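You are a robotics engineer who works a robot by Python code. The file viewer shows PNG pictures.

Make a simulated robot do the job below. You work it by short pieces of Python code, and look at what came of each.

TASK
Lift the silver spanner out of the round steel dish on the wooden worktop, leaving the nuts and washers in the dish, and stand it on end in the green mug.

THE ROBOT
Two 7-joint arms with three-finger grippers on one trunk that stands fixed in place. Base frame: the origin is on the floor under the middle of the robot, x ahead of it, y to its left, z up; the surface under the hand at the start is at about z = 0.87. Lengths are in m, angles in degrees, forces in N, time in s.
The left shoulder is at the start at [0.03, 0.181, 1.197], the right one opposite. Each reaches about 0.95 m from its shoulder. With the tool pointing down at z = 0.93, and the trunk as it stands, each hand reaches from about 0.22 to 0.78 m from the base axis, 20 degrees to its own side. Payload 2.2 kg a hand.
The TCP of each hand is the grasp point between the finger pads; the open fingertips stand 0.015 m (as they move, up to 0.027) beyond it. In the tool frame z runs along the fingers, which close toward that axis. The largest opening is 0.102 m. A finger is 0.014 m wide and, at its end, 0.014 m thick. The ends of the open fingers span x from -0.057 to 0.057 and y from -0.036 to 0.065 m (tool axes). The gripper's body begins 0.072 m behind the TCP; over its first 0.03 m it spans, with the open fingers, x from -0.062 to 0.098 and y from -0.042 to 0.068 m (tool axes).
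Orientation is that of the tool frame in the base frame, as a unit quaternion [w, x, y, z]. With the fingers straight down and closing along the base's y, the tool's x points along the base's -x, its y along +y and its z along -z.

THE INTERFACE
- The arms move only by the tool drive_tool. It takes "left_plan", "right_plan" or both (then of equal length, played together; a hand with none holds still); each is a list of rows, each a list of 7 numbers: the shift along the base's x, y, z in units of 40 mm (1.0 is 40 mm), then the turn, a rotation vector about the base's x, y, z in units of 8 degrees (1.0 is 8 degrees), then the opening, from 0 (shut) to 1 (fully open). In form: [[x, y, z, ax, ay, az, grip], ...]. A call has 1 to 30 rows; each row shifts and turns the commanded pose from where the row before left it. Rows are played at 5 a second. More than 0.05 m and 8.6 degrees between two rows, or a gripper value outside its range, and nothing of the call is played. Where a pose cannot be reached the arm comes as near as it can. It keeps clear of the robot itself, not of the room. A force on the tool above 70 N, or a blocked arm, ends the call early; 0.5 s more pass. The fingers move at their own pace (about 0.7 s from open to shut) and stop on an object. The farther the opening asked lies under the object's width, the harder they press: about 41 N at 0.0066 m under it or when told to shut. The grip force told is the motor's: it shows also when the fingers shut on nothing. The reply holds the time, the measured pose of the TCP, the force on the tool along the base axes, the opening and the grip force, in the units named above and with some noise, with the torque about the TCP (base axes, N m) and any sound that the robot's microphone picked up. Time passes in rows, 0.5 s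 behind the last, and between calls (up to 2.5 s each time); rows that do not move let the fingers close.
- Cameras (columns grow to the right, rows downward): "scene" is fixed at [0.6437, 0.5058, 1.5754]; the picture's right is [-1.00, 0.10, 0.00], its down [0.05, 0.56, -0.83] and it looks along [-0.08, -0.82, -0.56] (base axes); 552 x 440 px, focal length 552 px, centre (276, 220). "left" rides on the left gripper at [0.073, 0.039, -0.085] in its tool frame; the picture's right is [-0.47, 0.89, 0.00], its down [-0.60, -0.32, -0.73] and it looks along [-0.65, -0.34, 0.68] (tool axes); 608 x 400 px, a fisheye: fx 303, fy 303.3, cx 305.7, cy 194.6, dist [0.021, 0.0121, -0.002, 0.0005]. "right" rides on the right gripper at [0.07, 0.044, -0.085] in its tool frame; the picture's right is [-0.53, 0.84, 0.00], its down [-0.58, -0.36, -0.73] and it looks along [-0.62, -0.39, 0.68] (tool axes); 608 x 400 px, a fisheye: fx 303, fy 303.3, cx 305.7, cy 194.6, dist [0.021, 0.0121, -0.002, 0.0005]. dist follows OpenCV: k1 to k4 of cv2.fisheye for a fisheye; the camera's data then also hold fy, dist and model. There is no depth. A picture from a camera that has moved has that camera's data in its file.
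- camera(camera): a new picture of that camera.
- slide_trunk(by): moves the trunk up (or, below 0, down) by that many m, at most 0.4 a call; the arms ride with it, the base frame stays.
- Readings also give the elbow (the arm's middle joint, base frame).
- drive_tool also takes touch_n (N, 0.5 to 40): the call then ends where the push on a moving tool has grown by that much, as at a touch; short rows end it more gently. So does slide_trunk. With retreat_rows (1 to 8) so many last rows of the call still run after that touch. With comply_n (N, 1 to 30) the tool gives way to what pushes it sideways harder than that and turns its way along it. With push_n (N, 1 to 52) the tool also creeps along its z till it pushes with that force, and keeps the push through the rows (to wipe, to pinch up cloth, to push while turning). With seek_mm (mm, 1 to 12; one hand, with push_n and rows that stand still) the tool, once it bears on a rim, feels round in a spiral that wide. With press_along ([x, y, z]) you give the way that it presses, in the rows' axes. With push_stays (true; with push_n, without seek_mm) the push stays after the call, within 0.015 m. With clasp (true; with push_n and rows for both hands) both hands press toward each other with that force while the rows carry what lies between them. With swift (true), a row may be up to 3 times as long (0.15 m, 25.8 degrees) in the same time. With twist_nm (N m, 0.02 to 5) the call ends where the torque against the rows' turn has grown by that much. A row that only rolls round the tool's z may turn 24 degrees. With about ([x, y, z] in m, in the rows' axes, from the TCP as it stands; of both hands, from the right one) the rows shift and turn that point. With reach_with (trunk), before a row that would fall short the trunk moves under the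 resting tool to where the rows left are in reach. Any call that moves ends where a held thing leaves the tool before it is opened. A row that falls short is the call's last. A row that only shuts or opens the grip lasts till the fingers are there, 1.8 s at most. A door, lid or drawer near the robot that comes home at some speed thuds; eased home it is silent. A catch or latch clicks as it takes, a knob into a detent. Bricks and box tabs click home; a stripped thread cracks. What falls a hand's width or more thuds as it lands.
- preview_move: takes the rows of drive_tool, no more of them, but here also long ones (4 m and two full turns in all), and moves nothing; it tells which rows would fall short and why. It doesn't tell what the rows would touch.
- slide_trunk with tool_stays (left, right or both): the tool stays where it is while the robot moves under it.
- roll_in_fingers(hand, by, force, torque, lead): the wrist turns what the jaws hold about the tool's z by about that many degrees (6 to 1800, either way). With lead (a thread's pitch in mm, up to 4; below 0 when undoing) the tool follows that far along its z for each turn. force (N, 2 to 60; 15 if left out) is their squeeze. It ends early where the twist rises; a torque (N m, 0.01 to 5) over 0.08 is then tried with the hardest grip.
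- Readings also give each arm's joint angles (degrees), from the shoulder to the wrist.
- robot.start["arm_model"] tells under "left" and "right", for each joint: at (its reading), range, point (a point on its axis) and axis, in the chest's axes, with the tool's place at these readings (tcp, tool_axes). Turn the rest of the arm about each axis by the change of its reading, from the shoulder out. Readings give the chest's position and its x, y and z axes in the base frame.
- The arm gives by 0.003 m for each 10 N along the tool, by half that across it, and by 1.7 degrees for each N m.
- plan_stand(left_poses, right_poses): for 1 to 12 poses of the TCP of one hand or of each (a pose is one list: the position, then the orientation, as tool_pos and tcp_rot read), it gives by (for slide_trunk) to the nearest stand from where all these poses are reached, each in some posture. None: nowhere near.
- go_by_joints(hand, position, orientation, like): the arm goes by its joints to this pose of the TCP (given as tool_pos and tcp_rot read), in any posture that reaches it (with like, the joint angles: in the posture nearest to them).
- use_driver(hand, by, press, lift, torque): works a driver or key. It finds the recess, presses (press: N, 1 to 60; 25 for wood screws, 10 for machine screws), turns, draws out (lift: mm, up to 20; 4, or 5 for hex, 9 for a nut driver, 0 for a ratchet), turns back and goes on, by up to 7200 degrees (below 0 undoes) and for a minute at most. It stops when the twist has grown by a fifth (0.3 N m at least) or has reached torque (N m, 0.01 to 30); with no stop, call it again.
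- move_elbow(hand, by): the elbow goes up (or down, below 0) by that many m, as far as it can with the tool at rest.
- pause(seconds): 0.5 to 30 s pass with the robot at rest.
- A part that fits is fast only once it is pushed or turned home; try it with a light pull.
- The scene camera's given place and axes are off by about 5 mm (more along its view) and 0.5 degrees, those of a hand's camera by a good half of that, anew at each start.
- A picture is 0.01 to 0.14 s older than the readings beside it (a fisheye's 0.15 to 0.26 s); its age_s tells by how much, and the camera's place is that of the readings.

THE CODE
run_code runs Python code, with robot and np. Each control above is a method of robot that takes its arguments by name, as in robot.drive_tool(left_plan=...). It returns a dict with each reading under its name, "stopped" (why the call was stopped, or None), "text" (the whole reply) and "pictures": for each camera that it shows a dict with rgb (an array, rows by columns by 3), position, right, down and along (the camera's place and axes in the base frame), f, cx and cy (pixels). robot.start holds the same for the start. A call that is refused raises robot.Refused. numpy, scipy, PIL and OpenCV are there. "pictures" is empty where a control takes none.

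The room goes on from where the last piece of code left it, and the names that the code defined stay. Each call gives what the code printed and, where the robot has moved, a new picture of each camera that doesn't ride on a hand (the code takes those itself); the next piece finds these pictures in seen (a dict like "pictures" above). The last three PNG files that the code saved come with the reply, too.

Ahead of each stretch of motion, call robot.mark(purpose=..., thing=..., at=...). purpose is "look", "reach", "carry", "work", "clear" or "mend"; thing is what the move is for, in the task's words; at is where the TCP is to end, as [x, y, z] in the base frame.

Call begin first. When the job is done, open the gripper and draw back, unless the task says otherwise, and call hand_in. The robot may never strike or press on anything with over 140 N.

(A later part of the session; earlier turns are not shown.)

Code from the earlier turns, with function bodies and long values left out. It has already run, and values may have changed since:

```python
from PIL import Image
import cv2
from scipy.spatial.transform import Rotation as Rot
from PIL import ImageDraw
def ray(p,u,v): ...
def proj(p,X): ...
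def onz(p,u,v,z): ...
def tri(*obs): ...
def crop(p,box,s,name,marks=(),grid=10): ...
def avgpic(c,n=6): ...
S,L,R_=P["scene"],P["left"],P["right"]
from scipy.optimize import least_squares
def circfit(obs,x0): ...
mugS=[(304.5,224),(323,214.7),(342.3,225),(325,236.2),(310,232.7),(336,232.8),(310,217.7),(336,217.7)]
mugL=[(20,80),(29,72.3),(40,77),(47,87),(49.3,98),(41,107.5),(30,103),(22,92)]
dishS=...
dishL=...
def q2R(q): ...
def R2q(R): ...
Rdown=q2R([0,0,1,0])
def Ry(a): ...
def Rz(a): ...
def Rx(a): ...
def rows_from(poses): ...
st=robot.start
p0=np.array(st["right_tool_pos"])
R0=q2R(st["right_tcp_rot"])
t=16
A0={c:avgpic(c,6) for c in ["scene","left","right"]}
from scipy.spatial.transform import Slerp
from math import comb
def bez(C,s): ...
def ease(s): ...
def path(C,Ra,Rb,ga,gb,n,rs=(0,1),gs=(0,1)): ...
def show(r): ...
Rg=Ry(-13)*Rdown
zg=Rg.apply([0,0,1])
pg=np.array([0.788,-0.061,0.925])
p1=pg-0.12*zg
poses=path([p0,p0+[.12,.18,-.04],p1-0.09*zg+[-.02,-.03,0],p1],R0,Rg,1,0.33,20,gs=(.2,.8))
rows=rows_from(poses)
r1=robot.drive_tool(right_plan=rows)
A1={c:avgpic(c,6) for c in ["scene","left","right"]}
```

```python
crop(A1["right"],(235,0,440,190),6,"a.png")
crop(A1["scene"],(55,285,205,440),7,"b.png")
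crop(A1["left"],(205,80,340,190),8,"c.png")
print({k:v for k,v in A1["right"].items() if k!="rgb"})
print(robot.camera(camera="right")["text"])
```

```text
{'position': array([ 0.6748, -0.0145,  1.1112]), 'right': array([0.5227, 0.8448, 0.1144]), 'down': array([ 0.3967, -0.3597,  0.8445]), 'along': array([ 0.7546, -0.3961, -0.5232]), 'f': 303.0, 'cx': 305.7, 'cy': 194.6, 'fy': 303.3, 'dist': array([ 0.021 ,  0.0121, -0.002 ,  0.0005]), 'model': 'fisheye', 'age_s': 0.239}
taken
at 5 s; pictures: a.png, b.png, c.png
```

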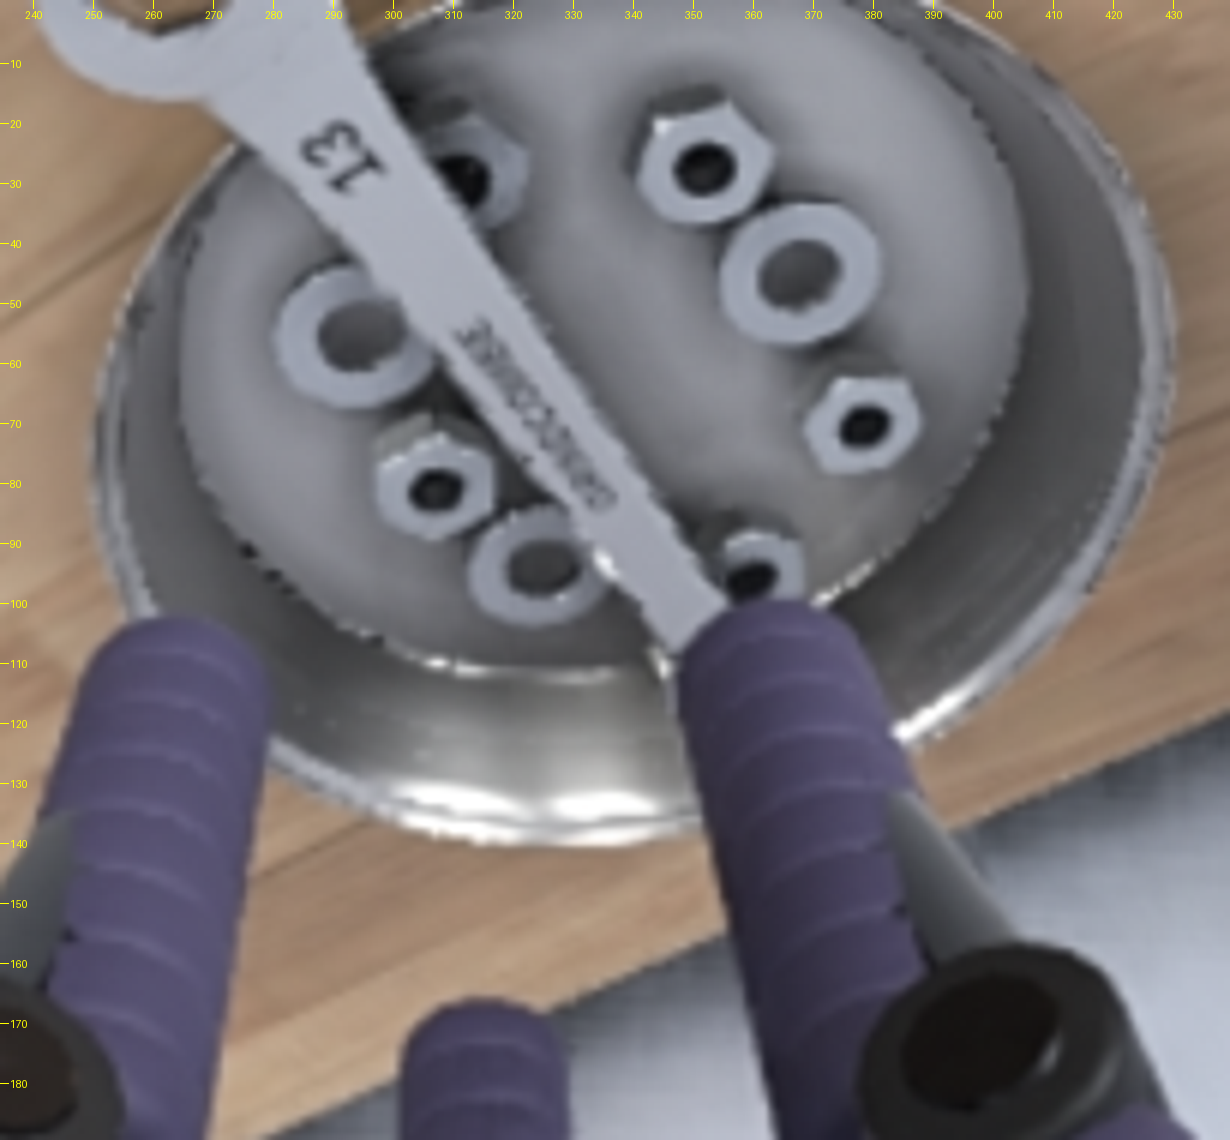

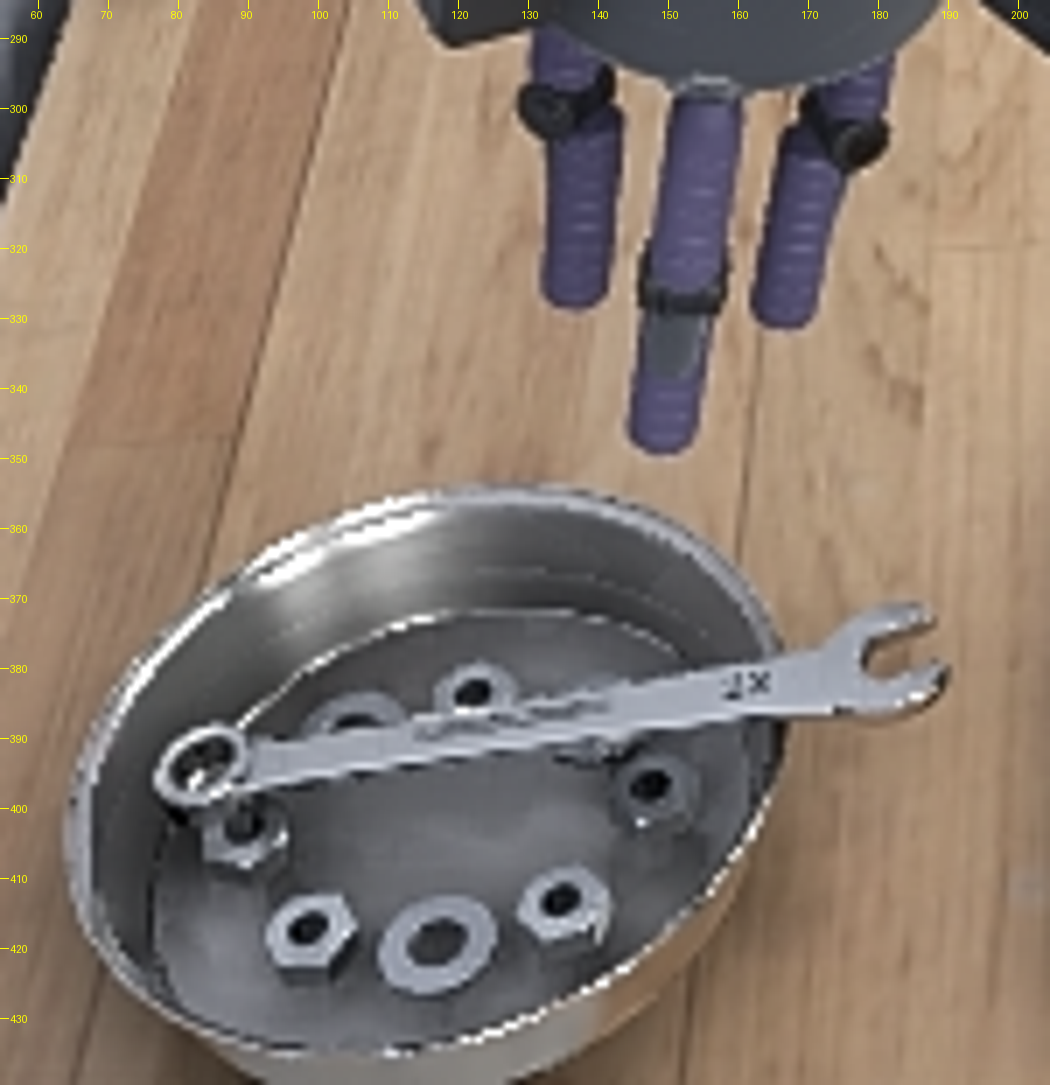

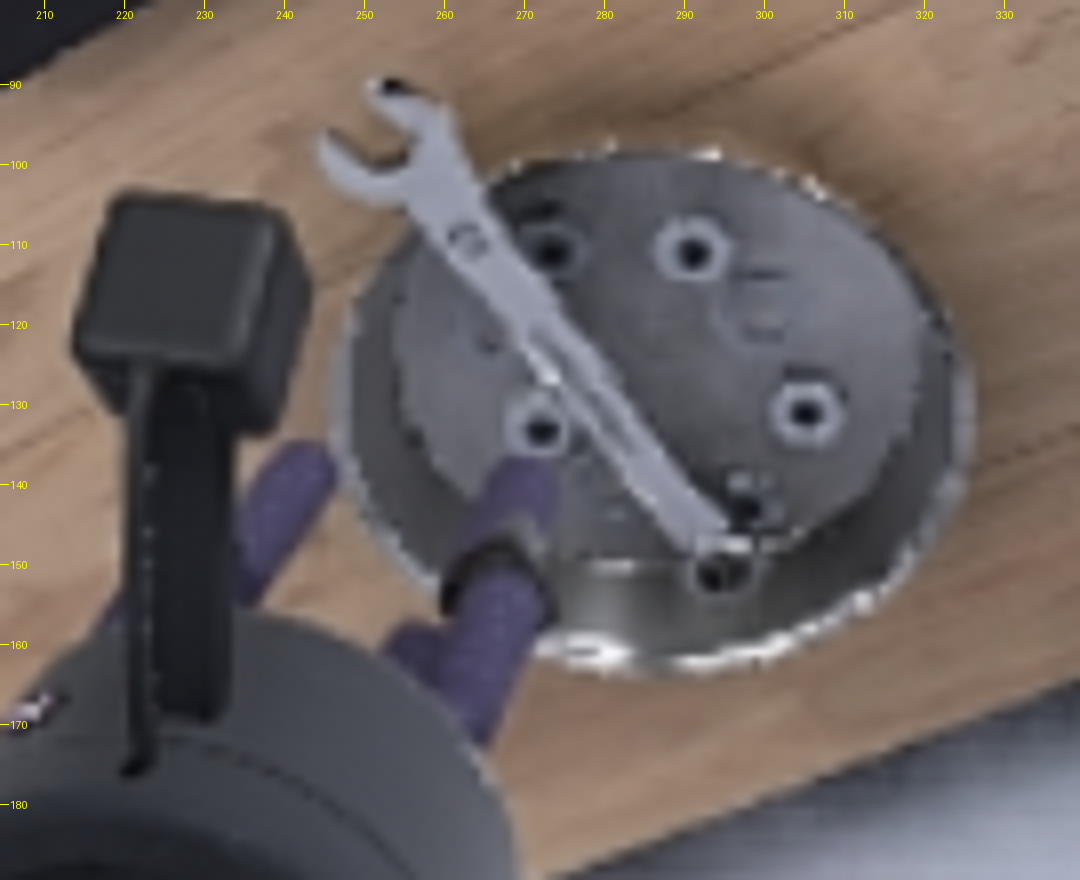

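```python
def multi(items,name,cols=4,half=20,s=7):
    W=2*half*s; im=Image.new("RGB",(cols*W,((len(items)-1)//cols+1)*W))
    for i,(p,u,v) in enumerate(items):
        crop(p,(u-half,v-half,u+half,v+half),s,"/tmp/t.bmp"); im.paste(Image.open("/tmp/t.bmp"),((i%cols)*W,(i//cols)*W))
    im.save(name)
s0,l0,r0=A0["scene"],A0["left"],A0["right"]; s1,l1,rr1=A1["scene"],A1["left"],A1["right"]
from scipy.ndimage import map_coordinates
def tipfit(p,u,v,r,ang,span=95):
    # circle through the tip's outline; ang: direction of the tip in the picture (deg)
    im=p["rgb"].astype(float)
    for it in range(3):
        E=[]
        for a in np.radians(np.linspace(ang-span,ang+span,25)):
            rr=np.linspace(r-min(3,.45*r),r+min(3,.45*r),41)
            c=np.stack([map_coordinates(im[...,k],[v+rr*np.sin(a),u+rr*np.cos(a)],order=3) for k in range(3)],1)
            g=np.linalg.norm(np.gradient(c,axis=0),axis=1)**3; e=(rr*g).sum()/g.sum()
            E.append((u+e*np.cos(a),v+e*np.sin(a)))
        E=np.array(E); x=least_squares(lambda x:np.hypot(E[:,0]-x[0],E[:,1]-x[1])-x[2],[u,v,r],loss="soft_l1",f_scale=.3).x; u,v,r=x
    return x
T={}
for k,a in {"r1_-30":(rr1,264,117.5,15.5,-78),"r1_90":(rr1,363.7,115,16,-103),"r1_210":(rr1,315.3,179.5,13.8,-90),
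 "s1_90":(s1,149,344.5,5,98),"s1_-30":(s1,166.4,326.7,4.8,98),"s1_210":(s1,136.4,324,4.8,95),
 "l1_90":(l1,269.7,141,4.5,-70),"l1_-30":(l1,242.3,138.7,4.2,-60),"l1_210":(l1,256.5,161.5,4.2,-100,50),
 "r0_-30":(r0,177.5,104,17,-58),"r0_90":(r0,450,96,17,-125),"r0_210":(r0,317,242,12,-90),
 "l0_-30":(l0,181,98,17,-58),"l0_90":(l0,441,109,17,-120),"l0_210":(l0,304,239.5,12,-90),
 "s0L_90":(s0,248,285.5,8,90),"s0L_-30":(s0,295,225,6.5,90),"s0L_210":(s0,192.5,230.5,6.5,85),
 "s0R_90":(s0,327,63.5,3.7,90),"s0R_210":(s0,292.5,50,3.5,90),"s0R_-30":(s0,345.5,48.5,3.5,90)}.items():
    T[k]=tipfit(*a); print(k,T[k])
multi([(s0,278,275),(l0,98,91),(r0,420,20),(s0,103,177),(rr1,105,268),(s0,320,167),(r0,150,67),(s0,215,348),(l0,203,85),(r0,543,24),(rr1,127,20),(s0,72,277),(l0,209,212),(r0,470,172)],"a.png",cols=4,half=20,s=7)
```

```text
r1_-30 [263.4588 118.1481  16.4403]
r1_90 [363.7324 115.5576  16.8173]
r1_210 [315.1635 180.0003  14.4994]
s1_90 [149.1947 344.4797   5.2015]
s1_-30 [166.5265 326.7516   5.0868]
s1_210 [136.6052 323.8778   5.1173]
l1_90 [270.3659 140.0582   4.4941]
l1_-30 [241.9623 138.9052   4.8445]
l1_210 [258.1043 163.7371   6.9657]
r0_-30 [176.5229 105.4385  18.6531]
r0_90 [449.7484  96.9853  18.3857]
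r0_210 [316.472  242.0458  13.408 ]
l0_-30 [180.5859  97.893   17.4275]
l0_90 [439.3186 108.5772  17.2686]
l0_210 [303.3336 239.3283  12.4899]
s0L_90 [247.7369 285.5519   8.2728]
s0L_-30 [295.7459 222.8669   8.9144]
s0L_210 [191.9381 230.2399   7.412 ]
s0R_90 [326.2517  63.665    3.9569]
s0R_210 [292.0187  49.9456   3.6292]
s0R_-30 [344.9225  48.1804   3.619 ]
at 5 s; pictures: a.png
```

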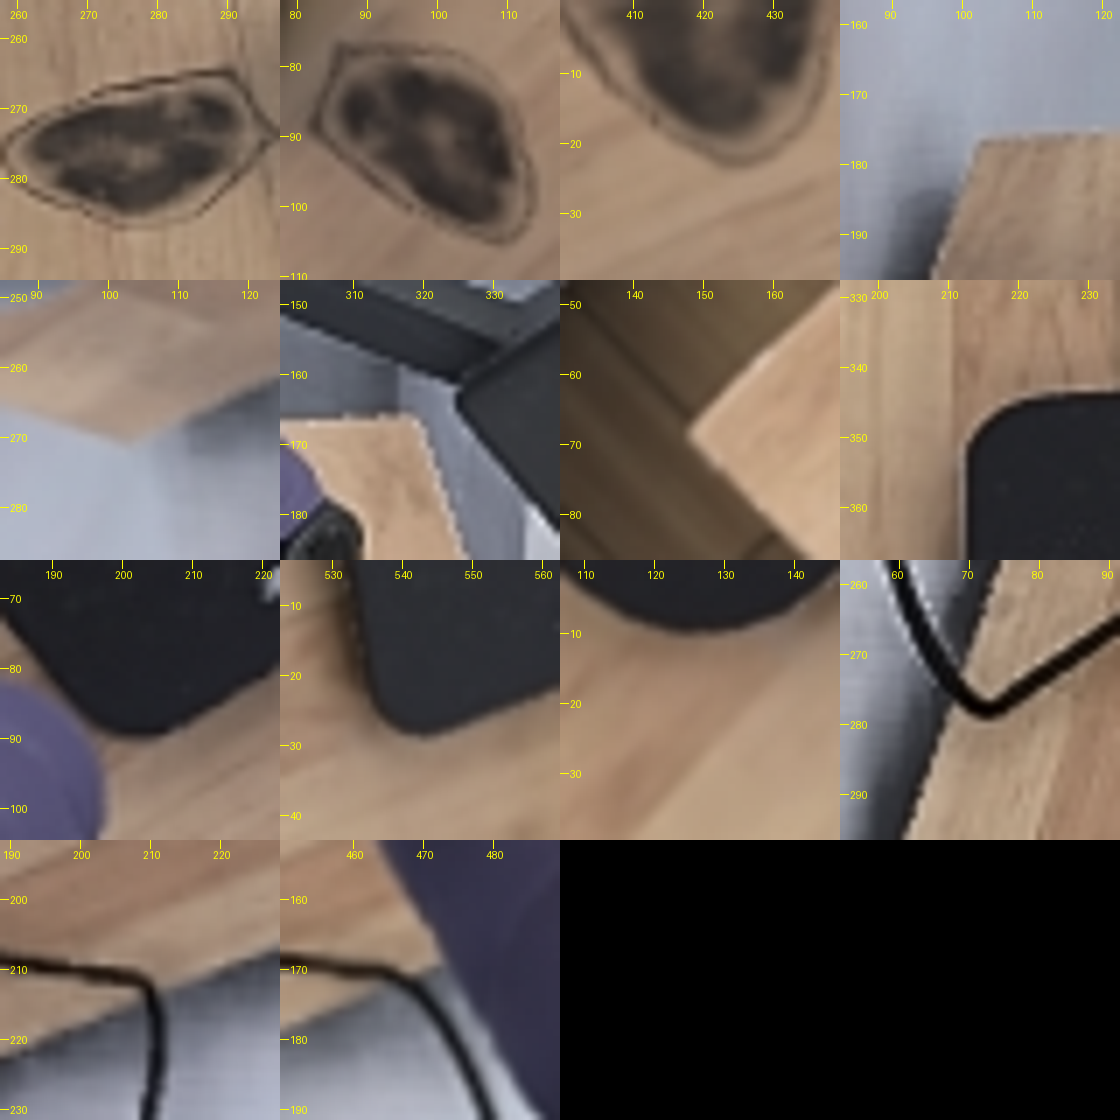

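```python
views={"s0":("scene",s0),"s1":("scene",s1),"l0":("left",l0),"l1":("left",l1),"r0":("right",r0),"r1":("right",rr1)}
obs={"ring":[("s0",83.2,393.8,.7),("l0",295,150.3,.7),("r0",581.3,100.8,.7)],
"throat":[("s0",177.5,378.7,.7),("l0",255.8,99,.7),("r0",588.2,47,.7),("r1",269,3.5,2)],
"jaw-y":[("s0",187.5,371.7,.8),("l0",245.3,95.3,.8),("r0",583.8,42.5,.8)],
"jaw+y":[("s0",189.3,380,.8),("l0",251.7,90.5,.8),("r0",591,38.3,.8)],
"nutA":[("s0",122.2,383.5,.4),("l0",272.3,132.7,.4),("r0",571.8,81.7,.4),("r1",307,81,.4),("l1",272,133.2,.4)],
"nutB":[("s0",147.5,396.5,.4),("l0",274,110.5,.4),("r0",582.5,60.3,.4),("r1",311,29.8,.8),("l1",273.4,111,.4)],
"nutC":[("s0",134.8,413,.4),("l0",291.6,110.4,.4),("r0",592,63,.4),("r1",352,27.7,.4),("l1",291.2,111.2,.4)],
"nutD":[("s0",98.3,417.2,.4),("l0",305.7,130.5,.4),("r0",592,83,.4),("r1",378.4,70.3,.4),("l1",305.2,131.1,.4)],
"nutE":[("s0",89,402.3,.6),("l0",298,142.5,.6),("r1",359.8,95.8,.6),("l1",297.7,143,.6)],
"washer":[("s0",116.8,419.3,.4),("r1",367.7,45,.4),("l1",299.5,118.5,1)],
"13":[("s0",161.2,382,.5),("l0",263,108.7,.5),("r1",291.3,25.7,.7),("r0",588,56.5,.8),("l1",262.8,109.5,.5)],
"txt0":[("s0",141.3,385,.6),("r1",312.5,54,.7),("l1",271.6,121.3,1)],
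"txt1":[("s0",113.5,389.3,.6),("r1",335.3,83.7,.7),("l1",283.5,135.8,1)],
"T_knot+":[("s0",257.5,277.5,1.2),("l0",110,104.7,1.2),("r0",426,22.5,1.5)],
"T_knot-":[("s0",297,273.7,.6),("l0",82.3,88.3,.6)],
"T_knotc":[("s0",290.3,264.5,.6),("l0",85.7,77.3,.6)],
"T_knotm":[("s0",277.5,277,.8),("l0",99.5,89.3,.8)],
"T_back":[("s0",102.5,176.5,.6),("r1",103.5,271,1)],
"T_front":[("s0",319,166,.6),("r0",147.8,68.5,.6)],
"cable":[("s0",73,278.3,1),("l0",209,211.7,1),("r0",466,171,1.5)]}
tool={"R0":(np.array(st["right_tool_pos"]),q2R(st["right_tcp_rot"]),0),"L0":(np.array(st["left_tool_pos"]),q2R(st["left_tcp_rot"]),0),"R1":(np.array(r1["right_tool_pos"]),q2R(r1["right_tcp_rot"]),1)}
fobs=[]
for a in (-30,90,210):
    fobs+=[("r1","R1",a,*T[f"r1_{a}"][:2],1.),("s1","R1",a,*T[f"s1_{a}"][:2],.5),("r0","R0",a,*T[f"r0_{a}"][:2],1.5),("l0","L0",a,*T[f"l0_{a}"][:2],1.5),("s0","R0",a,*T[f"s0R_{a}"][:2],.6)]
    if a!=210: fobs.append(("l1","R1",a,*T[f"l1_{a}"][:2],.8))
    if a!=-30: fobs.append(("s0","L0",a,*T[f"s0L_{a}"][:2],.8))
def fix(p,m):
    B=np.stack([p["right"],p["down"],p["along"]],1); q=dict(p)
    q["position"]=p["position"]+B@m[:3]; B2=B@Rot.from_rotvec(m[3:]).as_matrix()
    q["right"],q["down"],q["along"]=B2.T; return q
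def BA(verbose=True):
    names=list(obs); vn=[v for v in views if views[v][0]!="scene"]; ci={"scene":0,"left":1,"right":2}
    X0=[tri(*[(views[v][1],u,w) for v,u,w,_ in obs[n]])[0] for n in names]
    x0=np.r_[np.zeros(18),.057,.008,.023,.019,.87,np.zeros(6*len(vn)),np.ravel(X0)]
    def unpack(x):
        M=x[:18].reshape(3,6); F=x[18:22].reshape(2,2); E=x[23:23+6*len(vn)].reshape(-1,6)
        V={v:fix(p,M[ci[c]]+(E[vn.index(v)] if v in vn else 0)) for v,(c,p) in views.items()}
        return M,F,x[22],E,V,dict(zip(names,x[23+6*len(vn):].reshape(-1,3)))
    def f(x):
        M,F,zt,E,V,X=unpack(x); r=[]
        for n in names:
            for v,u,w,s in obs[n]: r+=list((proj(V[v],X[n])-[u,w])/s)
            if n.startswith("T_"): r.append((X[n][2]-zt)/.0005)
        for v,t,a,u,w,s in fobs:
            p,R,i=tool[t]; Y=p+R.apply([F[i,0]*np.cos(np.radians(a)),F[i,0]*np.sin(np.radians(a)),F[i,1]])
            r+=list((proj(V[v],Y)-[u,w])/s)
        r+=list(M[0]/[.005,.005,.008,.009,.009,.009])+list(M[1]/([.003]*3+[.005]*3))+list(M[2]/([.003]*3+[.005]*3))
        r+=list((E/([.0004]*3+[.001]*3)).ravel())+[(F[0,1]-.008)/.001,(zt-.87)/.01]
        return np.array(r)
    s=least_squares(f,x0,x_scale=.001,loss="soft_l1"); M,F,zt,E,V,X=unpack(s.x)
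    if verbose:
        print("rms",np.sqrt(np.mean(s.fun**2)),"max",np.abs(s.fun).max()); print(M); print(F,zt)
        for n in names: print(n,X[n])
    return M,F,zt,V,X
M,F,zt,V,X=BA()
```

```text
rms 1.493303292923388 max 13.283254307017222
[[ 0.0033 -0.003  -0.0075  0.004  -0.0056 -0.0009]
 [-0.0004  0.0022 -0.0035 -0.0003  0.0028  0.0008]
 [-0.0036  0.0008  0.0012  0.0002  0.0001  0.0014]]
[[0.0583 0.0082]
 [0.0241 0.0221]] 0.868464658207687
ring [ 0.8818 -0.0604  0.9015]
throat [ 0.7391 -0.0587  0.9207]
jaw-y [ 0.7244 -0.0701  0.9212]
jaw+y [ 0.721  -0.0533  0.923 ]
nutA [ 0.8281 -0.0816  0.8928]
nutB [ 0.786  -0.0521  0.894 ]
nutC [ 0.8021 -0.0241  0.8937]
nutD [ 0.8543 -0.0223  0.8931]
nutE [ 0.8724 -0.0494  0.8933]
washer [ 0.8282 -0.0201  0.8876]
13 [ 0.7631 -0.0577  0.9178]
txt0 [ 0.7938 -0.0587  0.9137]
txt1 [ 0.8356 -0.0597  0.9063]
T_knot+ [ 0.5997 -0.3503  0.8685]
T_knot- [ 0.5188 -0.3643  0.8684]
T_knotc [ 0.5307 -0.3674  0.8685]
T_knotm [ 0.5595 -0.3455  0.8685]
T_back [ 0.9805 -0.8007  0.8685]
T_front [ 0.4021 -0.8023  0.8685]
cable [ 0.966  -0.3689  0.8783]
at 5 s; pictures: none, as the robot has not moved
```

```python
def resid():
    for n in obs: print(n,[(v,np.round(proj(V[v],X[n])-[u,w],1).tolist()) for v,u,w,s in obs[n]])
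    for v,t,a,u,w,s in fobs:
        p,R,i=tool[t]; Y=p+R.apply([F[i,0]*np.cos(np.radians(a)),F[i,0]*np.sin(np.radians(a)),F[i,1]]); print(v,t,a,np.round(proj(V[v],Y)-[u,w],1))
resid()
def ortho(p,z,xr,yr,res):
    xs=np.arange(xr[1],xr[0],-res); ys=np.arange(yr[0],yr[1],res); G=np.stack([*np.meshgrid(xs,ys),np.full((len(ys),len(xs)),z)],-1)
    uv=proj(p,G).astype(np.float32); return cv2.remap(p["rgb"],uv[...,0],uv[...,1],cv2.INTER_CUBIC)
Image.fromarray(np.hstack([ortho(V[v],zt,(.45,1.0),(-.6,.15),.0012) for v in ["s0","l0","r0","r1"]])).save("a.png")
```

```text
ring [('s0', [-0.0, -0.2]), ('l0', [0.2, -0.1]), ('r0', [-0.1, -0.1])]
throat [('s0', [-0.3, 0.2]), ('l0', [-0.6, 0.4]), ('r0', [0.1, -0.2]), ('r1', [0.2, -1.2])]
jaw-y [('s0', [-0.2, 0.3]), ('l0', [-0.5, 0.6]), ('r0', [0.2, -0.7])]
jaw+y [('s0', [-0.3, -0.2]), ('l0', [0.1, -0.1]), ('r0', [-0.0, -0.4])]
nutA [('s0', [-0.1, 0.0]), ('l0', [0.0, -0.2]), ('r0', [0.1, 0.1]), ('r1', [-0.0, -0.0]), ('l1', [-0.1, 0.0])]
nutB [('s0', [0.0, -0.1]), ('l0', [-0.0, -0.3]), ('r0', [-0.1, 0.2]), ('r1', [0.1, 0.1]), ('l1', [0.1, -0.1])]
nutC [('s0', [-0.2, -0.1]), ('l0', [0.0, 0.1]), ('r0', [0.0, 0.0]), ('r1', [-0.0, -0.1]), ('l1', [-0.1, -0.0])]
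nutD [('s0', [0.1, -0.1]), ('l0', [0.0, -0.1]), ('r0', [-0.1, 0.0]), ('r1', [-0.0, -0.0]), ('l1', [0.2, 0.1])]
nutE [('s0', [0.1, 0.3]), ('l0', [-0.1, -0.1]), ('r1', [0.1, 0.2]), ('l1', [-0.2, 0.1])]
washer [('s0', [0.1, 0.0]), ('r1', [-0.0, -0.0]), ('l1', [0.5, 0.6])]
13 [('s0', [0.1, -0.1]), ('l0', [0.4, 0.0]), ('r1', [-0.1, -0.0]), ('r0', [-0.1, 0.3]), ('l1', [-0.0, -0.0])]
txt0 [('s0', [-0.3, -0.3]), ('r1', [-0.0, -0.3]), ('l1', [0.1, 0.0])]
txt1 [('s0', [0.2, 0.3]), ('r1', [0.0, 0.3]), ('l1', [-0.3, -0.1])]
T_knot+ [('s0', [0.2, -1.0]), ('l0', [1.1, -0.8]), ('r0', [-0.2, 0.3])]
T_knot- [('s0', [-0.4, -4.0]), ('l0', [0.2, -8.0])]
T_knotc [('s0', [0.4, 4.6]), ('l0', [-0.2, 7.8])]
T_knotm [('s0', [0.2, -0.2]), ('l0', [0.3, 0.1])]
T_back [('s0', [0.1, -0.1]), ('r1', [0.3, -0.3])]
T_front [('s0', [0.3, 0.0]), ('r0', [0.1, 0.2])]
cable [('s0', [-0.3, -0.3]), ('l0', [-0.1, -0.2]), ('r0', [0.1, -0.7])]
r1 R1 -30 [-0.1  0.6]
s1 R1 -30 [0.1 0.3]
r0 R0 -30 [-1.   0.2]
l0 L0 -30 [-1.   0.6]
s0 R0 -30 [-0.1  0. ]
l1 R1 -30 [-0.   0.3]
r1 R1 90 [0.9 0. ]
s1 R1 90 [-0.   0.1]
r0 R0 90 [-1.2  0.4]
l0 L0 90 [ 1.  -0.1]
s0 R0 90 [-0.1  0.1]
l1 R1 90 [-0.5  1.1]
s0 L0 90 [ 0.6 -0.4]
r1 R1 210 [ 0.5 -0.2]
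s1 R1 210 [0.1 0.3]
r0 R0 210 [-0.7 -1.6]
l0 L0 210 [ 0.3 -1.9]
s0 R0 210 [-0.1 -0.1]
s0 L0 210 [-0.1 -0.1]
at 5 s; pictures: a.png
```

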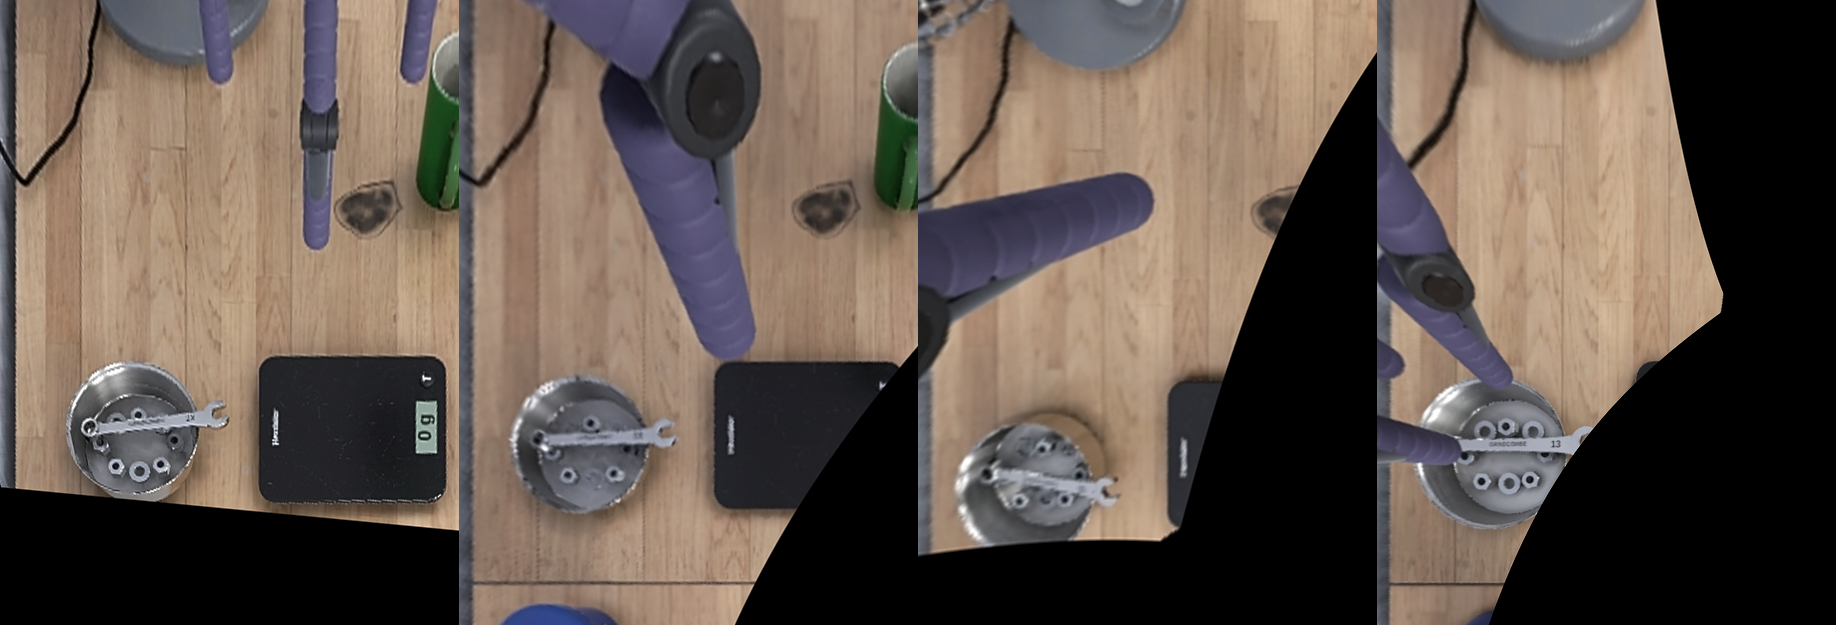

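```python
obs["T_knot-"]=[("s0",297,273.7,.6),("l0",85.7,77.3,.6)]
obs["T_knotc"]=[("s0",290.3,264.5,.6),("l0",82.3,88.3,.6)]
M,F,zt,V,X=BA()
dishR=[(249.7,72),(253,95),(257,48),(270,27),(290,130),(310,138.5),(330,140.5),(350,138),(395,118),(415,99),(427,75),(430,58),(425,32),(410,12)]
print("rim outer",circfit([(V["s0"],dishS),(V["l0"],dishL),(V["r1"],dishR)],[.82,-.05,.91,.08]))
flR=[(264.5,60),(268,80),(280,95),(296,106),(312,110.5),(335,111),(378,95),(392,82),(403,62),(405.7,48),(402,28),(390,11),(268,38)]
flS=[(90,386.5),(100,378.5),(113,373.5),(130,371.7),(145,374.5),(76.5,412),(161,398)]
print("floor",circfit([(V["s0"],flS),(V["r1"],flR)],[.82,-.05,.89,.06]))
print("mug rim",circfit([(V["s0"],mugS),(V["l0"],mugL)],[.46,-.38,.96,.04]))
bS=[(304,263),(307,267.5),(313,271.3),(322,273.2),(330,271.7),(336,268),(339,263.5)]
bL=[(57,51.3),(63,52.3),(73.5,62.5),(75.7,70),(74.5,77)]
B=np.array([onz(V["s0"],*uv,zt) for uv in bS]+[onz(V["l0"],*uv,zt) for uv in bL])
s=least_squares(lambda x:np.hypot(B[:,0]-x[0],B[:,1]-x[1])-x[2],[.46,-.38,.04]); print("mug base",s.x,s.fun)
# top view on the spanner's plane
SP=np.array([X[k] for k in ["throat","13","txt0","txt1","jaw+y","jaw-y"]]); kz=np.polyfit(SP[:,0],SP[:,2],1); print("slope",kz,np.degrees(np.arctan(kz[0])))
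def orthoS(p,res=.0002):
    xs=np.arange(.71,.91,res); ys=np.arange(-.03,-.09,-res); gx,gy=np.meshgrid(xs,ys); G=np.stack([gx,gy,np.polyval(kz,gx)],-1)
    uv=proj(p,G).astype(np.float32); im=Image.fromarray(cv2.remap(p["rgb"],uv[...,0],uv[...,1],cv2.INTER_CUBIC)); d=ImageDraw.Draw(im)
    for x in np.arange(.72,.91,.01): u=(x-.71)/res; d.line([u,0,u,8],fill="yellow"); d.text((u-10,9),f"{x:.2f}",fill="yellow")
    for y in np.arange(-.04,-.09,-.01): v=(-.03-y)/res; d.line([0,v,8,v],fill="yellow"); d.text((10,v-5),f"{y:.2f}",fill="yellow")
    return np.array(im)
Image.fromarray(np.vstack([orthoS(V[v]) for v in ["r1","s0","l0"]])).save("a.png")
```

```text
rms 0.4496973003466451 max 2.897627083213356
[[ 0.0033 -0.0029 -0.0075  0.004  -0.0056 -0.0009]
 [-0.0004  0.0022 -0.0036 -0.0003  0.0027  0.0005]
 [-0.0036  0.0008  0.0012  0.0001  0.      0.0013]]
[[0.0584 0.0082]
 [0.0241 0.0221]] 0.8686068713130161
ring [ 0.8818 -0.0604  0.9015]
throat [ 0.7391 -0.0588  0.9206]
jaw-y [ 0.7244 -0.0701  0.9211]
jaw+y [ 0.721  -0.0533  0.923 ]
nutA [ 0.8282 -0.0817  0.8928]
nutB [ 0.786  -0.0522  0.894 ]
nutC [ 0.8021 -0.0242  0.8937]
nutD [ 0.8543 -0.0223  0.8931]
nutE [ 0.8725 -0.0495  0.8933]
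washer [ 0.8282 -0.0201  0.8876]
13 [ 0.7631 -0.0577  0.9177]
txt0 [ 0.7938 -0.0587  0.9137]
txt1 [ 0.8357 -0.0598  0.9062]
T_knot+ [ 0.5996 -0.3503  0.8686]
T_knot- [ 0.5195 -0.3517  0.8686]
T_knotc [ 0.53   -0.3815  0.8686]
T_knotm [ 0.5595 -0.3455  0.8686]
T_back [ 0.9804 -0.8005  0.8686]
T_front [ 0.4022 -0.8022  0.8686]
cable [ 0.966  -0.3689  0.8783]
rim outer (array([ 0.8295, -0.0501,  0.9125,  0.0748]), array([-0.0006, -0.0004, -0.0012, -0.    , -0.0006, -0.0006, -0.0018,
       -0.0005, -0.0005, -0.0004, -0.0001, -0.0002,  0.0001, -0.0004,
        0.0013,  0.0011,  0.0011,  0.0004, -0.0015, -0.0003,  0.    ,
        0.0008,  0.0002,  0.0014,  0.0003,  0.0006,  0.0005, -0.0003,
        0.0001, -0.0023,  0.0006,  0.0014,  0.0008, -0.0003,  0.    ,
       -0.0003,  0.0002,  0.0007,  0.0006]))
floor (array([ 0.8295, -0.0503,  0.884 ,  0.0633]), array([-0.0003,  0.0011,  0.0001, -0.0009, -0.0002, -0.0009, -0.0008,
       -0.0003,  0.0008,  0.0001,  0.0006,  0.0001, -0.0005, -0.0003,
        0.    ,  0.0002,  0.0005,  0.0004,  0.    ,  0.0004]))
mug rim (array([ 0.4649, -0.384 ,  0.9625,  0.0376]), array([-0.0006, -0.0002,  0.0006,  0.0008,  0.0006, -0.0019, -0.0015,
        0.0007,  0.0002, -0.0001,  0.0005, -0.0003, -0.    ,  0.0011,
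        0.0005, -0.0006]))
mug base [ 0.4647 -0.3843  0.0364] [-0.0004 -0.0011 -0.0007  0.0001 -0.0009 -0.0011  0.0007  0.0004  0.0003
  0.0009  0.0012  0.0006]
slope [-0.1376  1.022 ] -7.833598255589034
at 5 s; pictures: a.png
```

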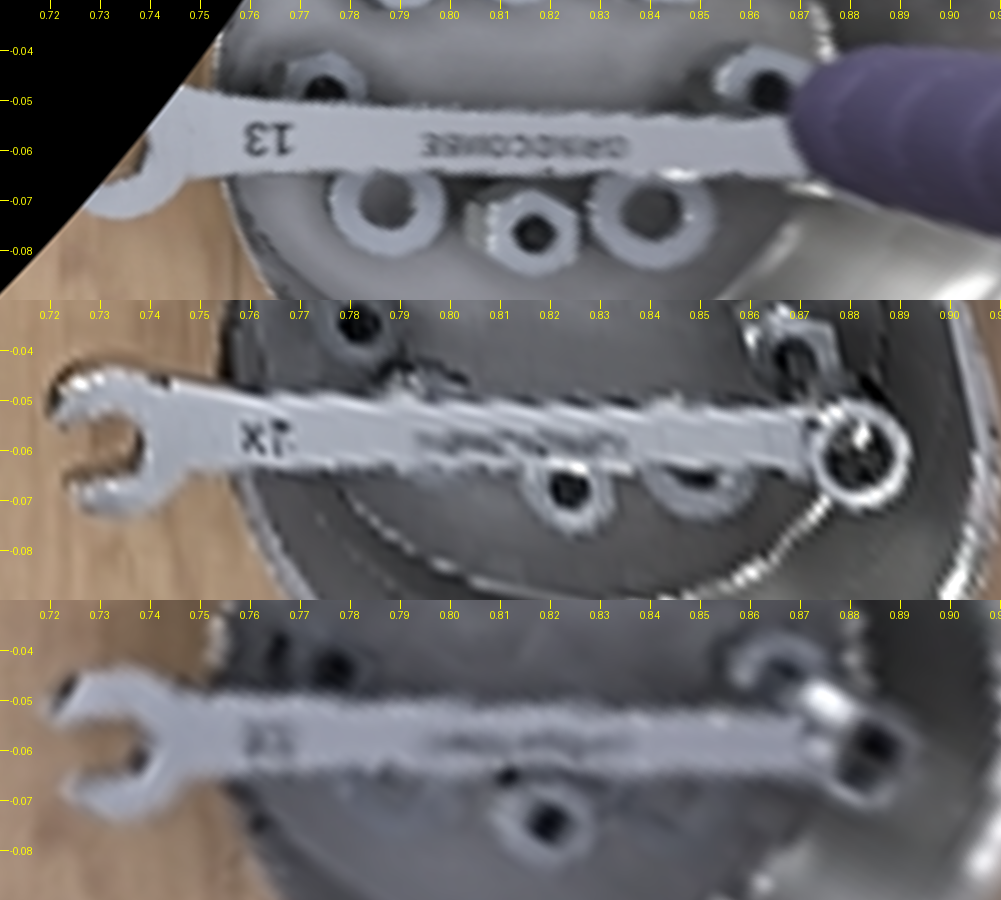

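```python
Rg=Rz(-1.5)*Ry(-12)*Rdown; zg=Rg.apply([0,0,1])
cm=np.array([0.796,-0.0587,0.9103])
pg=cm-Rg.apply([0,0.0055,0.0145]); print(pg)
def cur(r): return np.array(r["right_tool_pos"]),q2R(r["right_tcp_rot"])
pa,Ra=cur(r1)
p2=pg-0.034*zg
poses=path([pa,p2-0.03*zg,p2],Ra,Rg,.33,.33,7)
robot.mark(purpose="reach",thing="silver spanner",at=[float(x) for x in pg])
r2=robot.drive_tool(right_plan=rows_from(poses)); show(r2); print(p2,R2q(Rg))
A2={c:avgpic(c,6) for c in ["scene","left","right"]}
V2={c:fix(A2[c],M[i]) for i,c in enumerate(["scene","left","right"])}
mk=[X[k] for k in X if not k.startswith("T_")]
crop(V2["right"],(170,0,500,280),4,"a.png",mk,grid=20)
crop(V2["scene"],(55,310,205,440),7,"b.png")
```

```text
[ 0.7928 -0.0641  0.9245]
stopped None
time_s 7.3
right_tool_pos [0.7847, -0.0665, 0.9577]
right_tcp_rot [0.106, 0.01, 0.994, 0.0]
right_force [0.5, 1.0, 0.3]
right_torque [0.01, -0.01, -0.01]
right_gripper_width 0.0321
right_grip_force 0.0
right_joint angles [-8.5, 75.9, 6.8, 27.3, -24.3, 62.2, 17.4]
right_elbow [0.3989, -0.138, 1.2459]
left_tool_pos [0.632, 0.0958, 1.2848]
chest position [0.0048, -0.0011, 1.1952]
[ 0.7858 -0.0639  0.9577] [np.float64(0.10451950806062002), np.float64(0.013017889397217632), np.float64(0.994436692264794), np.float64(-0.0013682353098677172)]
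at 7 s; pictures: scene, a.png, b.png
```

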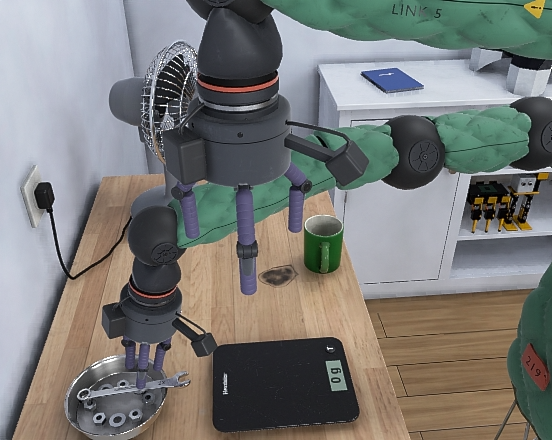

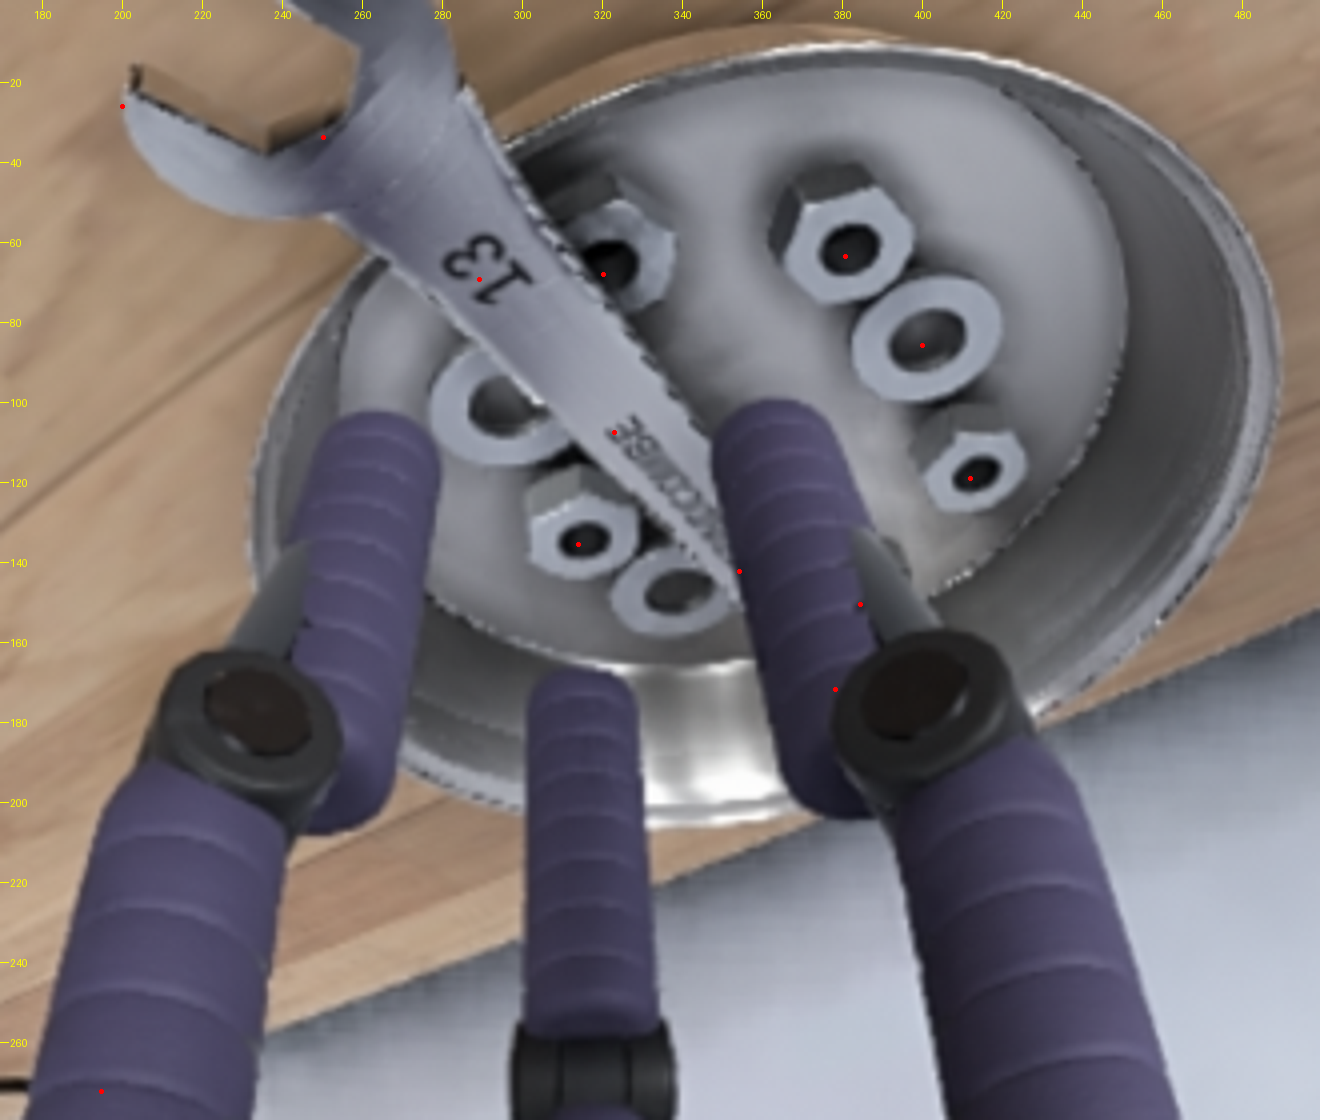

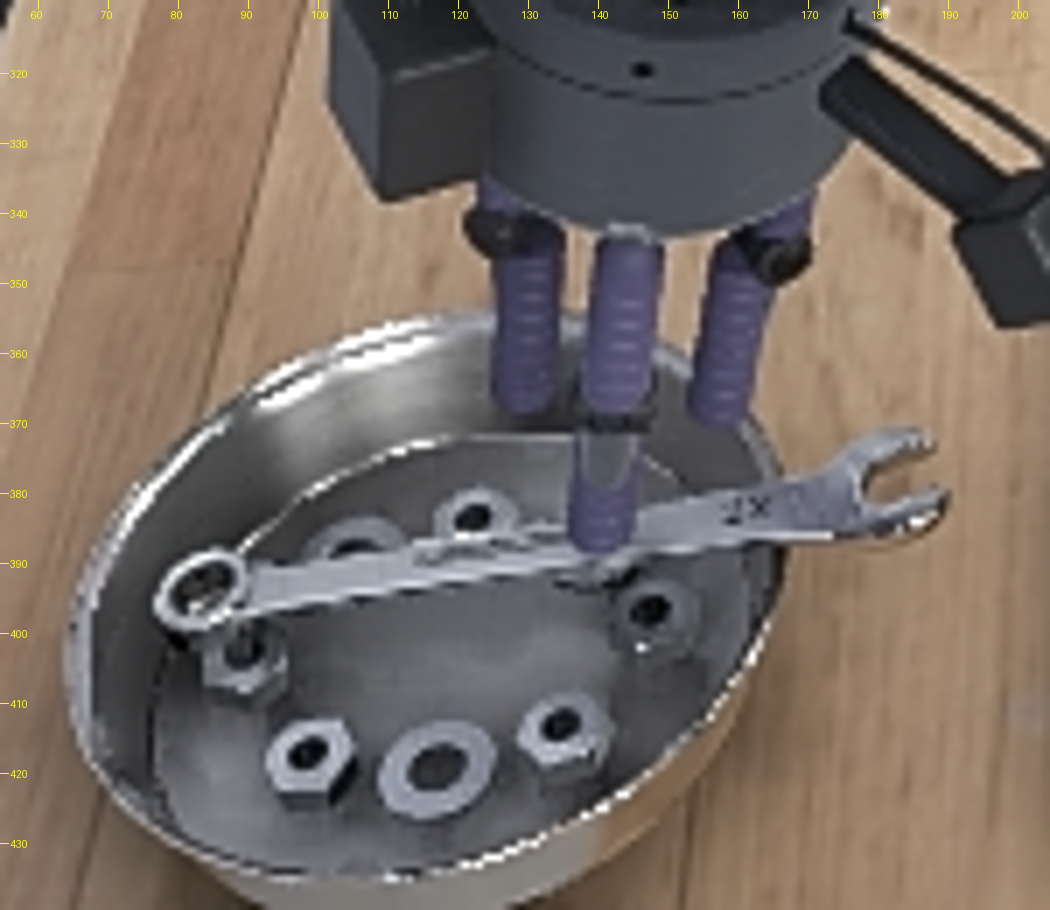

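```python
views["r2"]=("right",A2["right"]); views["s2"]=("scene",A2["scene"])
for k,o in {"nutA":(315.3,134.2,.5),"nutB":(321.7,65.8,1),"nutC":(381.7,61.5,.5),"nutD":(413.5,117.6,.5),"washer":(400.8,84,.5),"13":(291,66.8,1),"txt0":(324.8,105.5,1),"jaw-y":(201.5,22.5,2)}.items(): obs[k].append(("r2",*o))
tool["R2"]=(*cur(r2),1)
for a,g in {90:(140.3,383.5,4.8,95),-30:(157.3,365.5,4.6,95),210:(129,364,4.6,92)}.items():
    t=tipfit(A2["scene"],*g); print(t); fobs.append(("s2","R2",a,t[0],t[1],.7)); fobs.append(("r2","R2",a,*T[f"r1_{a}"][:2],1.))
M,F,zt,V,X=BA()
for r,p in [(st,r0),(r1,rr1),(r2,A2["right"])]:
    pp,RR=cur(r); print(RR.inv().apply(p["position"]-pp),RR.inv().apply(p["along"]))
pp,RR=cur(r2)
eL=[(275,72),(290,87),(305,102),(320,117),(335,133)]; eR=[(312,66),(322,77),(332,89),(345,104)]
def onplane(p,u,v):
    o,d=ray(p,u,v); t=(kz[0]*o[0]+kz[1]-o[2])/(d[2]-kz[0]*d[0]); return o+t*d
SP=np.array([X[k] for k in ["throat","13","txt0","txt1"]]); kz=np.polyfit(SP[:,0],SP[:,2],1); print(kz)
Image.fromarray(np.vstack([orthoS(V[v]) for v in ["r2","r1"]])).save("a.png")
```

```text
[140.3826 384.4985   4.9814]
[157.3227 365.196    4.9248]
[129.5668 363.4528   5.2685]
rms 0.5013116226018303 max 3.323931875924025
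[[ 0.0034 -0.0028 -0.0074  0.0042 -0.0057 -0.0008]
 [-0.0003  0.0022 -0.0032 -0.0002  0.0018  0.0001]
 [-0.0045  0.0009  0.0018 -0.0001 -0.0008  0.0007]]
[[0.0582 0.0081]
 [0.0242 0.0225]] 0.8683141682662412
ring [ 0.882  -0.0611  0.9008]
throat [ 0.7393 -0.0594  0.92  ]
jaw-y [ 0.7243 -0.0708  0.9205]
jaw+y [ 0.7211 -0.0539  0.9224]
nutA [ 0.8283 -0.0824  0.8923]
nutB [ 0.7862 -0.0528  0.8932]
nutC [ 0.8023 -0.0249  0.8928]
nutD [ 0.8545 -0.0229  0.8925]
nutE [ 0.8727 -0.0501  0.8926]
washer [ 0.8285 -0.0209  0.8867]
13 [ 0.7632 -0.0584  0.9171]
txt0 [ 0.794  -0.0593  0.9132]
txt1 [ 0.8358 -0.0604  0.9056]
T_knot+ [ 0.5996 -0.351   0.8683]
T_knot- [ 0.5194 -0.3523  0.8683]
T_knotc [ 0.5299 -0.3822  0.8683]
T_knotm [ 0.5595 -0.3461  0.8683]
T_back [ 0.9806 -0.8016  0.8683]
T_front [ 0.4022 -0.803   0.8683]
cable [ 0.9662 -0.3697  0.8778]
[ 0.0682  0.0448 -0.0866] [-0.6187 -0.3902  0.6818]
[ 0.0683  0.0418 -0.084 ] [-0.6183 -0.3899  0.6824]
[ 0.069   0.045  -0.0843] [-0.6193 -0.389   0.6821]
[-0.1486  1.0303]
at 7 s; pictures: a.png
```

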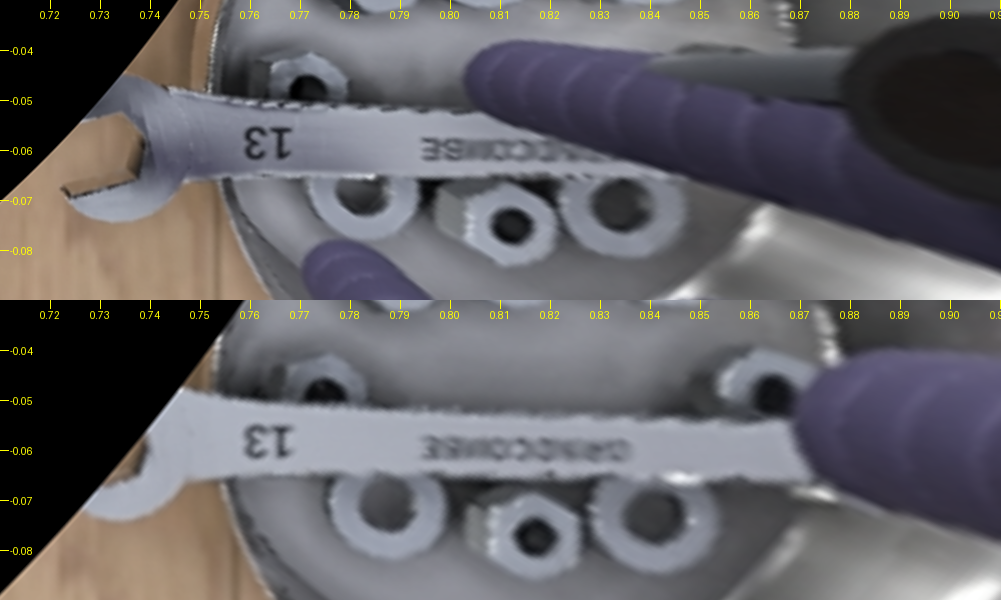

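```python
print(np.std([robot.camera(camera="right")["pictures"]["right"]["position"] for _ in range(6)],0))
def Bm(p): return Rot.from_matrix(np.stack([p["right"],p["down"],p["along"]],1))
Rtc=Rot.concatenate([cur(r)[1].inv()*Bm(p) for r,p in [(st,r0),(r1,rr1),(r2,A2["right"])]]).mean()
ptc=np.array([.070,.044,-.085])
def toolfrom(p):
    R=Bm(p)*Rtc.inv(); return p["position"]-R.apply(ptc),R
for k,p in [("R0",r0),("R1",rr1),("R2",A2["right"])]:
    t=toolfrom(p); print(k,t[0],tool[k][0]); tool[k]=(*t,tool[k][2])
RL=tool["L0"][1]; tool["L0"]=(l0["position"]-RL.apply([.073,.039,-.085]),RL,0); print(tool["L0"][0])
print("commanded steps",p1-p0,p2-pa,"seen",tool["R1"][0]-tool["R0"][0],tool["R2"][0]-tool["R1"][0])
M,F,zt,V,X=BA()
SP=np.array([X[k] for k in ["throat","13","txt0","txt1"]]); kz=np.polyfit(SP[:,0],SP[:,2],1); print(kz)
Image.fromarray(np.vstack([orthoS(V[v]) for v in ["r2","r1"]])).save("a.png")
print("rim outer",circfit([(V["s0"],dishS),(V["l0"],dishL),(V["r1"],dishR)],[.82,-.05,.91,.08])[0])
print("mug rim",circfit([(V["s0"],mugS),(V["l0"],mugL)],[.46,-.38,.96,.04])[0])
```

```text
[0. 0. 0.]
R0 [ 0.4665 -0.4945  1.2798] [ 0.4647 -0.4953  1.2782]
R1 [ 0.7619 -0.0593  1.0444] [ 0.7601 -0.0571  1.045 ]
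R2 [ 0.7859 -0.0655  0.9573] [ 0.7847 -0.0665  0.9577]
[0.6314 0.0923 1.2859]
commanded steps [ 0.2963  0.4343 -0.2363] [ 0.0257 -0.0068 -0.0873] seen [ 0.2954  0.4353 -0.2354] [ 0.024  -0.0062 -0.0871]
rms 0.521546121852896 max 2.0774375268493186
[[ 0.0048 -0.007  -0.0085  0.0013 -0.0084 -0.0015]
 [-0.0024  0.0038 -0.0039 -0.0003  0.0061  0.0008]
 [-0.0036  0.003   0.0022  0.0017 -0.0003  0.0012]]
[[0.058  0.0081]
 [0.0242 0.0209]] 0.868754416868463
ring [ 0.8832 -0.061   0.9021]
throat [ 0.7401 -0.0596  0.9216]
jaw-y [ 0.7254 -0.0707  0.9221]
jaw+y [ 0.7219 -0.0541  0.9241]
nutA [ 0.8294 -0.0824  0.8935]
nutB [ 0.7871 -0.0529  0.8948]
nutC [ 0.8032 -0.025   0.8942]
nutD [ 0.8556 -0.023   0.8937]
nutE [ 0.874  -0.0504  0.8936]
washer [ 0.8296 -0.021   0.8879]
13 [ 0.7641 -0.0585  0.9186]
txt0 [ 0.795  -0.0594  0.9144]
txt1 [ 0.8371 -0.0608  0.9066]
T_knot+ [ 0.6013 -0.3507  0.8688]
T_knot- [ 0.521  -0.353   0.8688]
T_knotc [ 0.5315 -0.3828  0.8688]
T_knotm [ 0.561  -0.3468  0.8687]
T_back [ 0.9833 -0.8006  0.8687]
T_front [ 0.404  -0.8028  0.8687]
cable [ 0.9681 -0.3694  0.8787]
[-0.1546  1.0366]
rim outer [ 0.8308 -0.051   0.913   0.075 ]
mug rim [ 0.4671 -0.3811  0.966   0.0373]
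at 7 s; pictures: a.png
```

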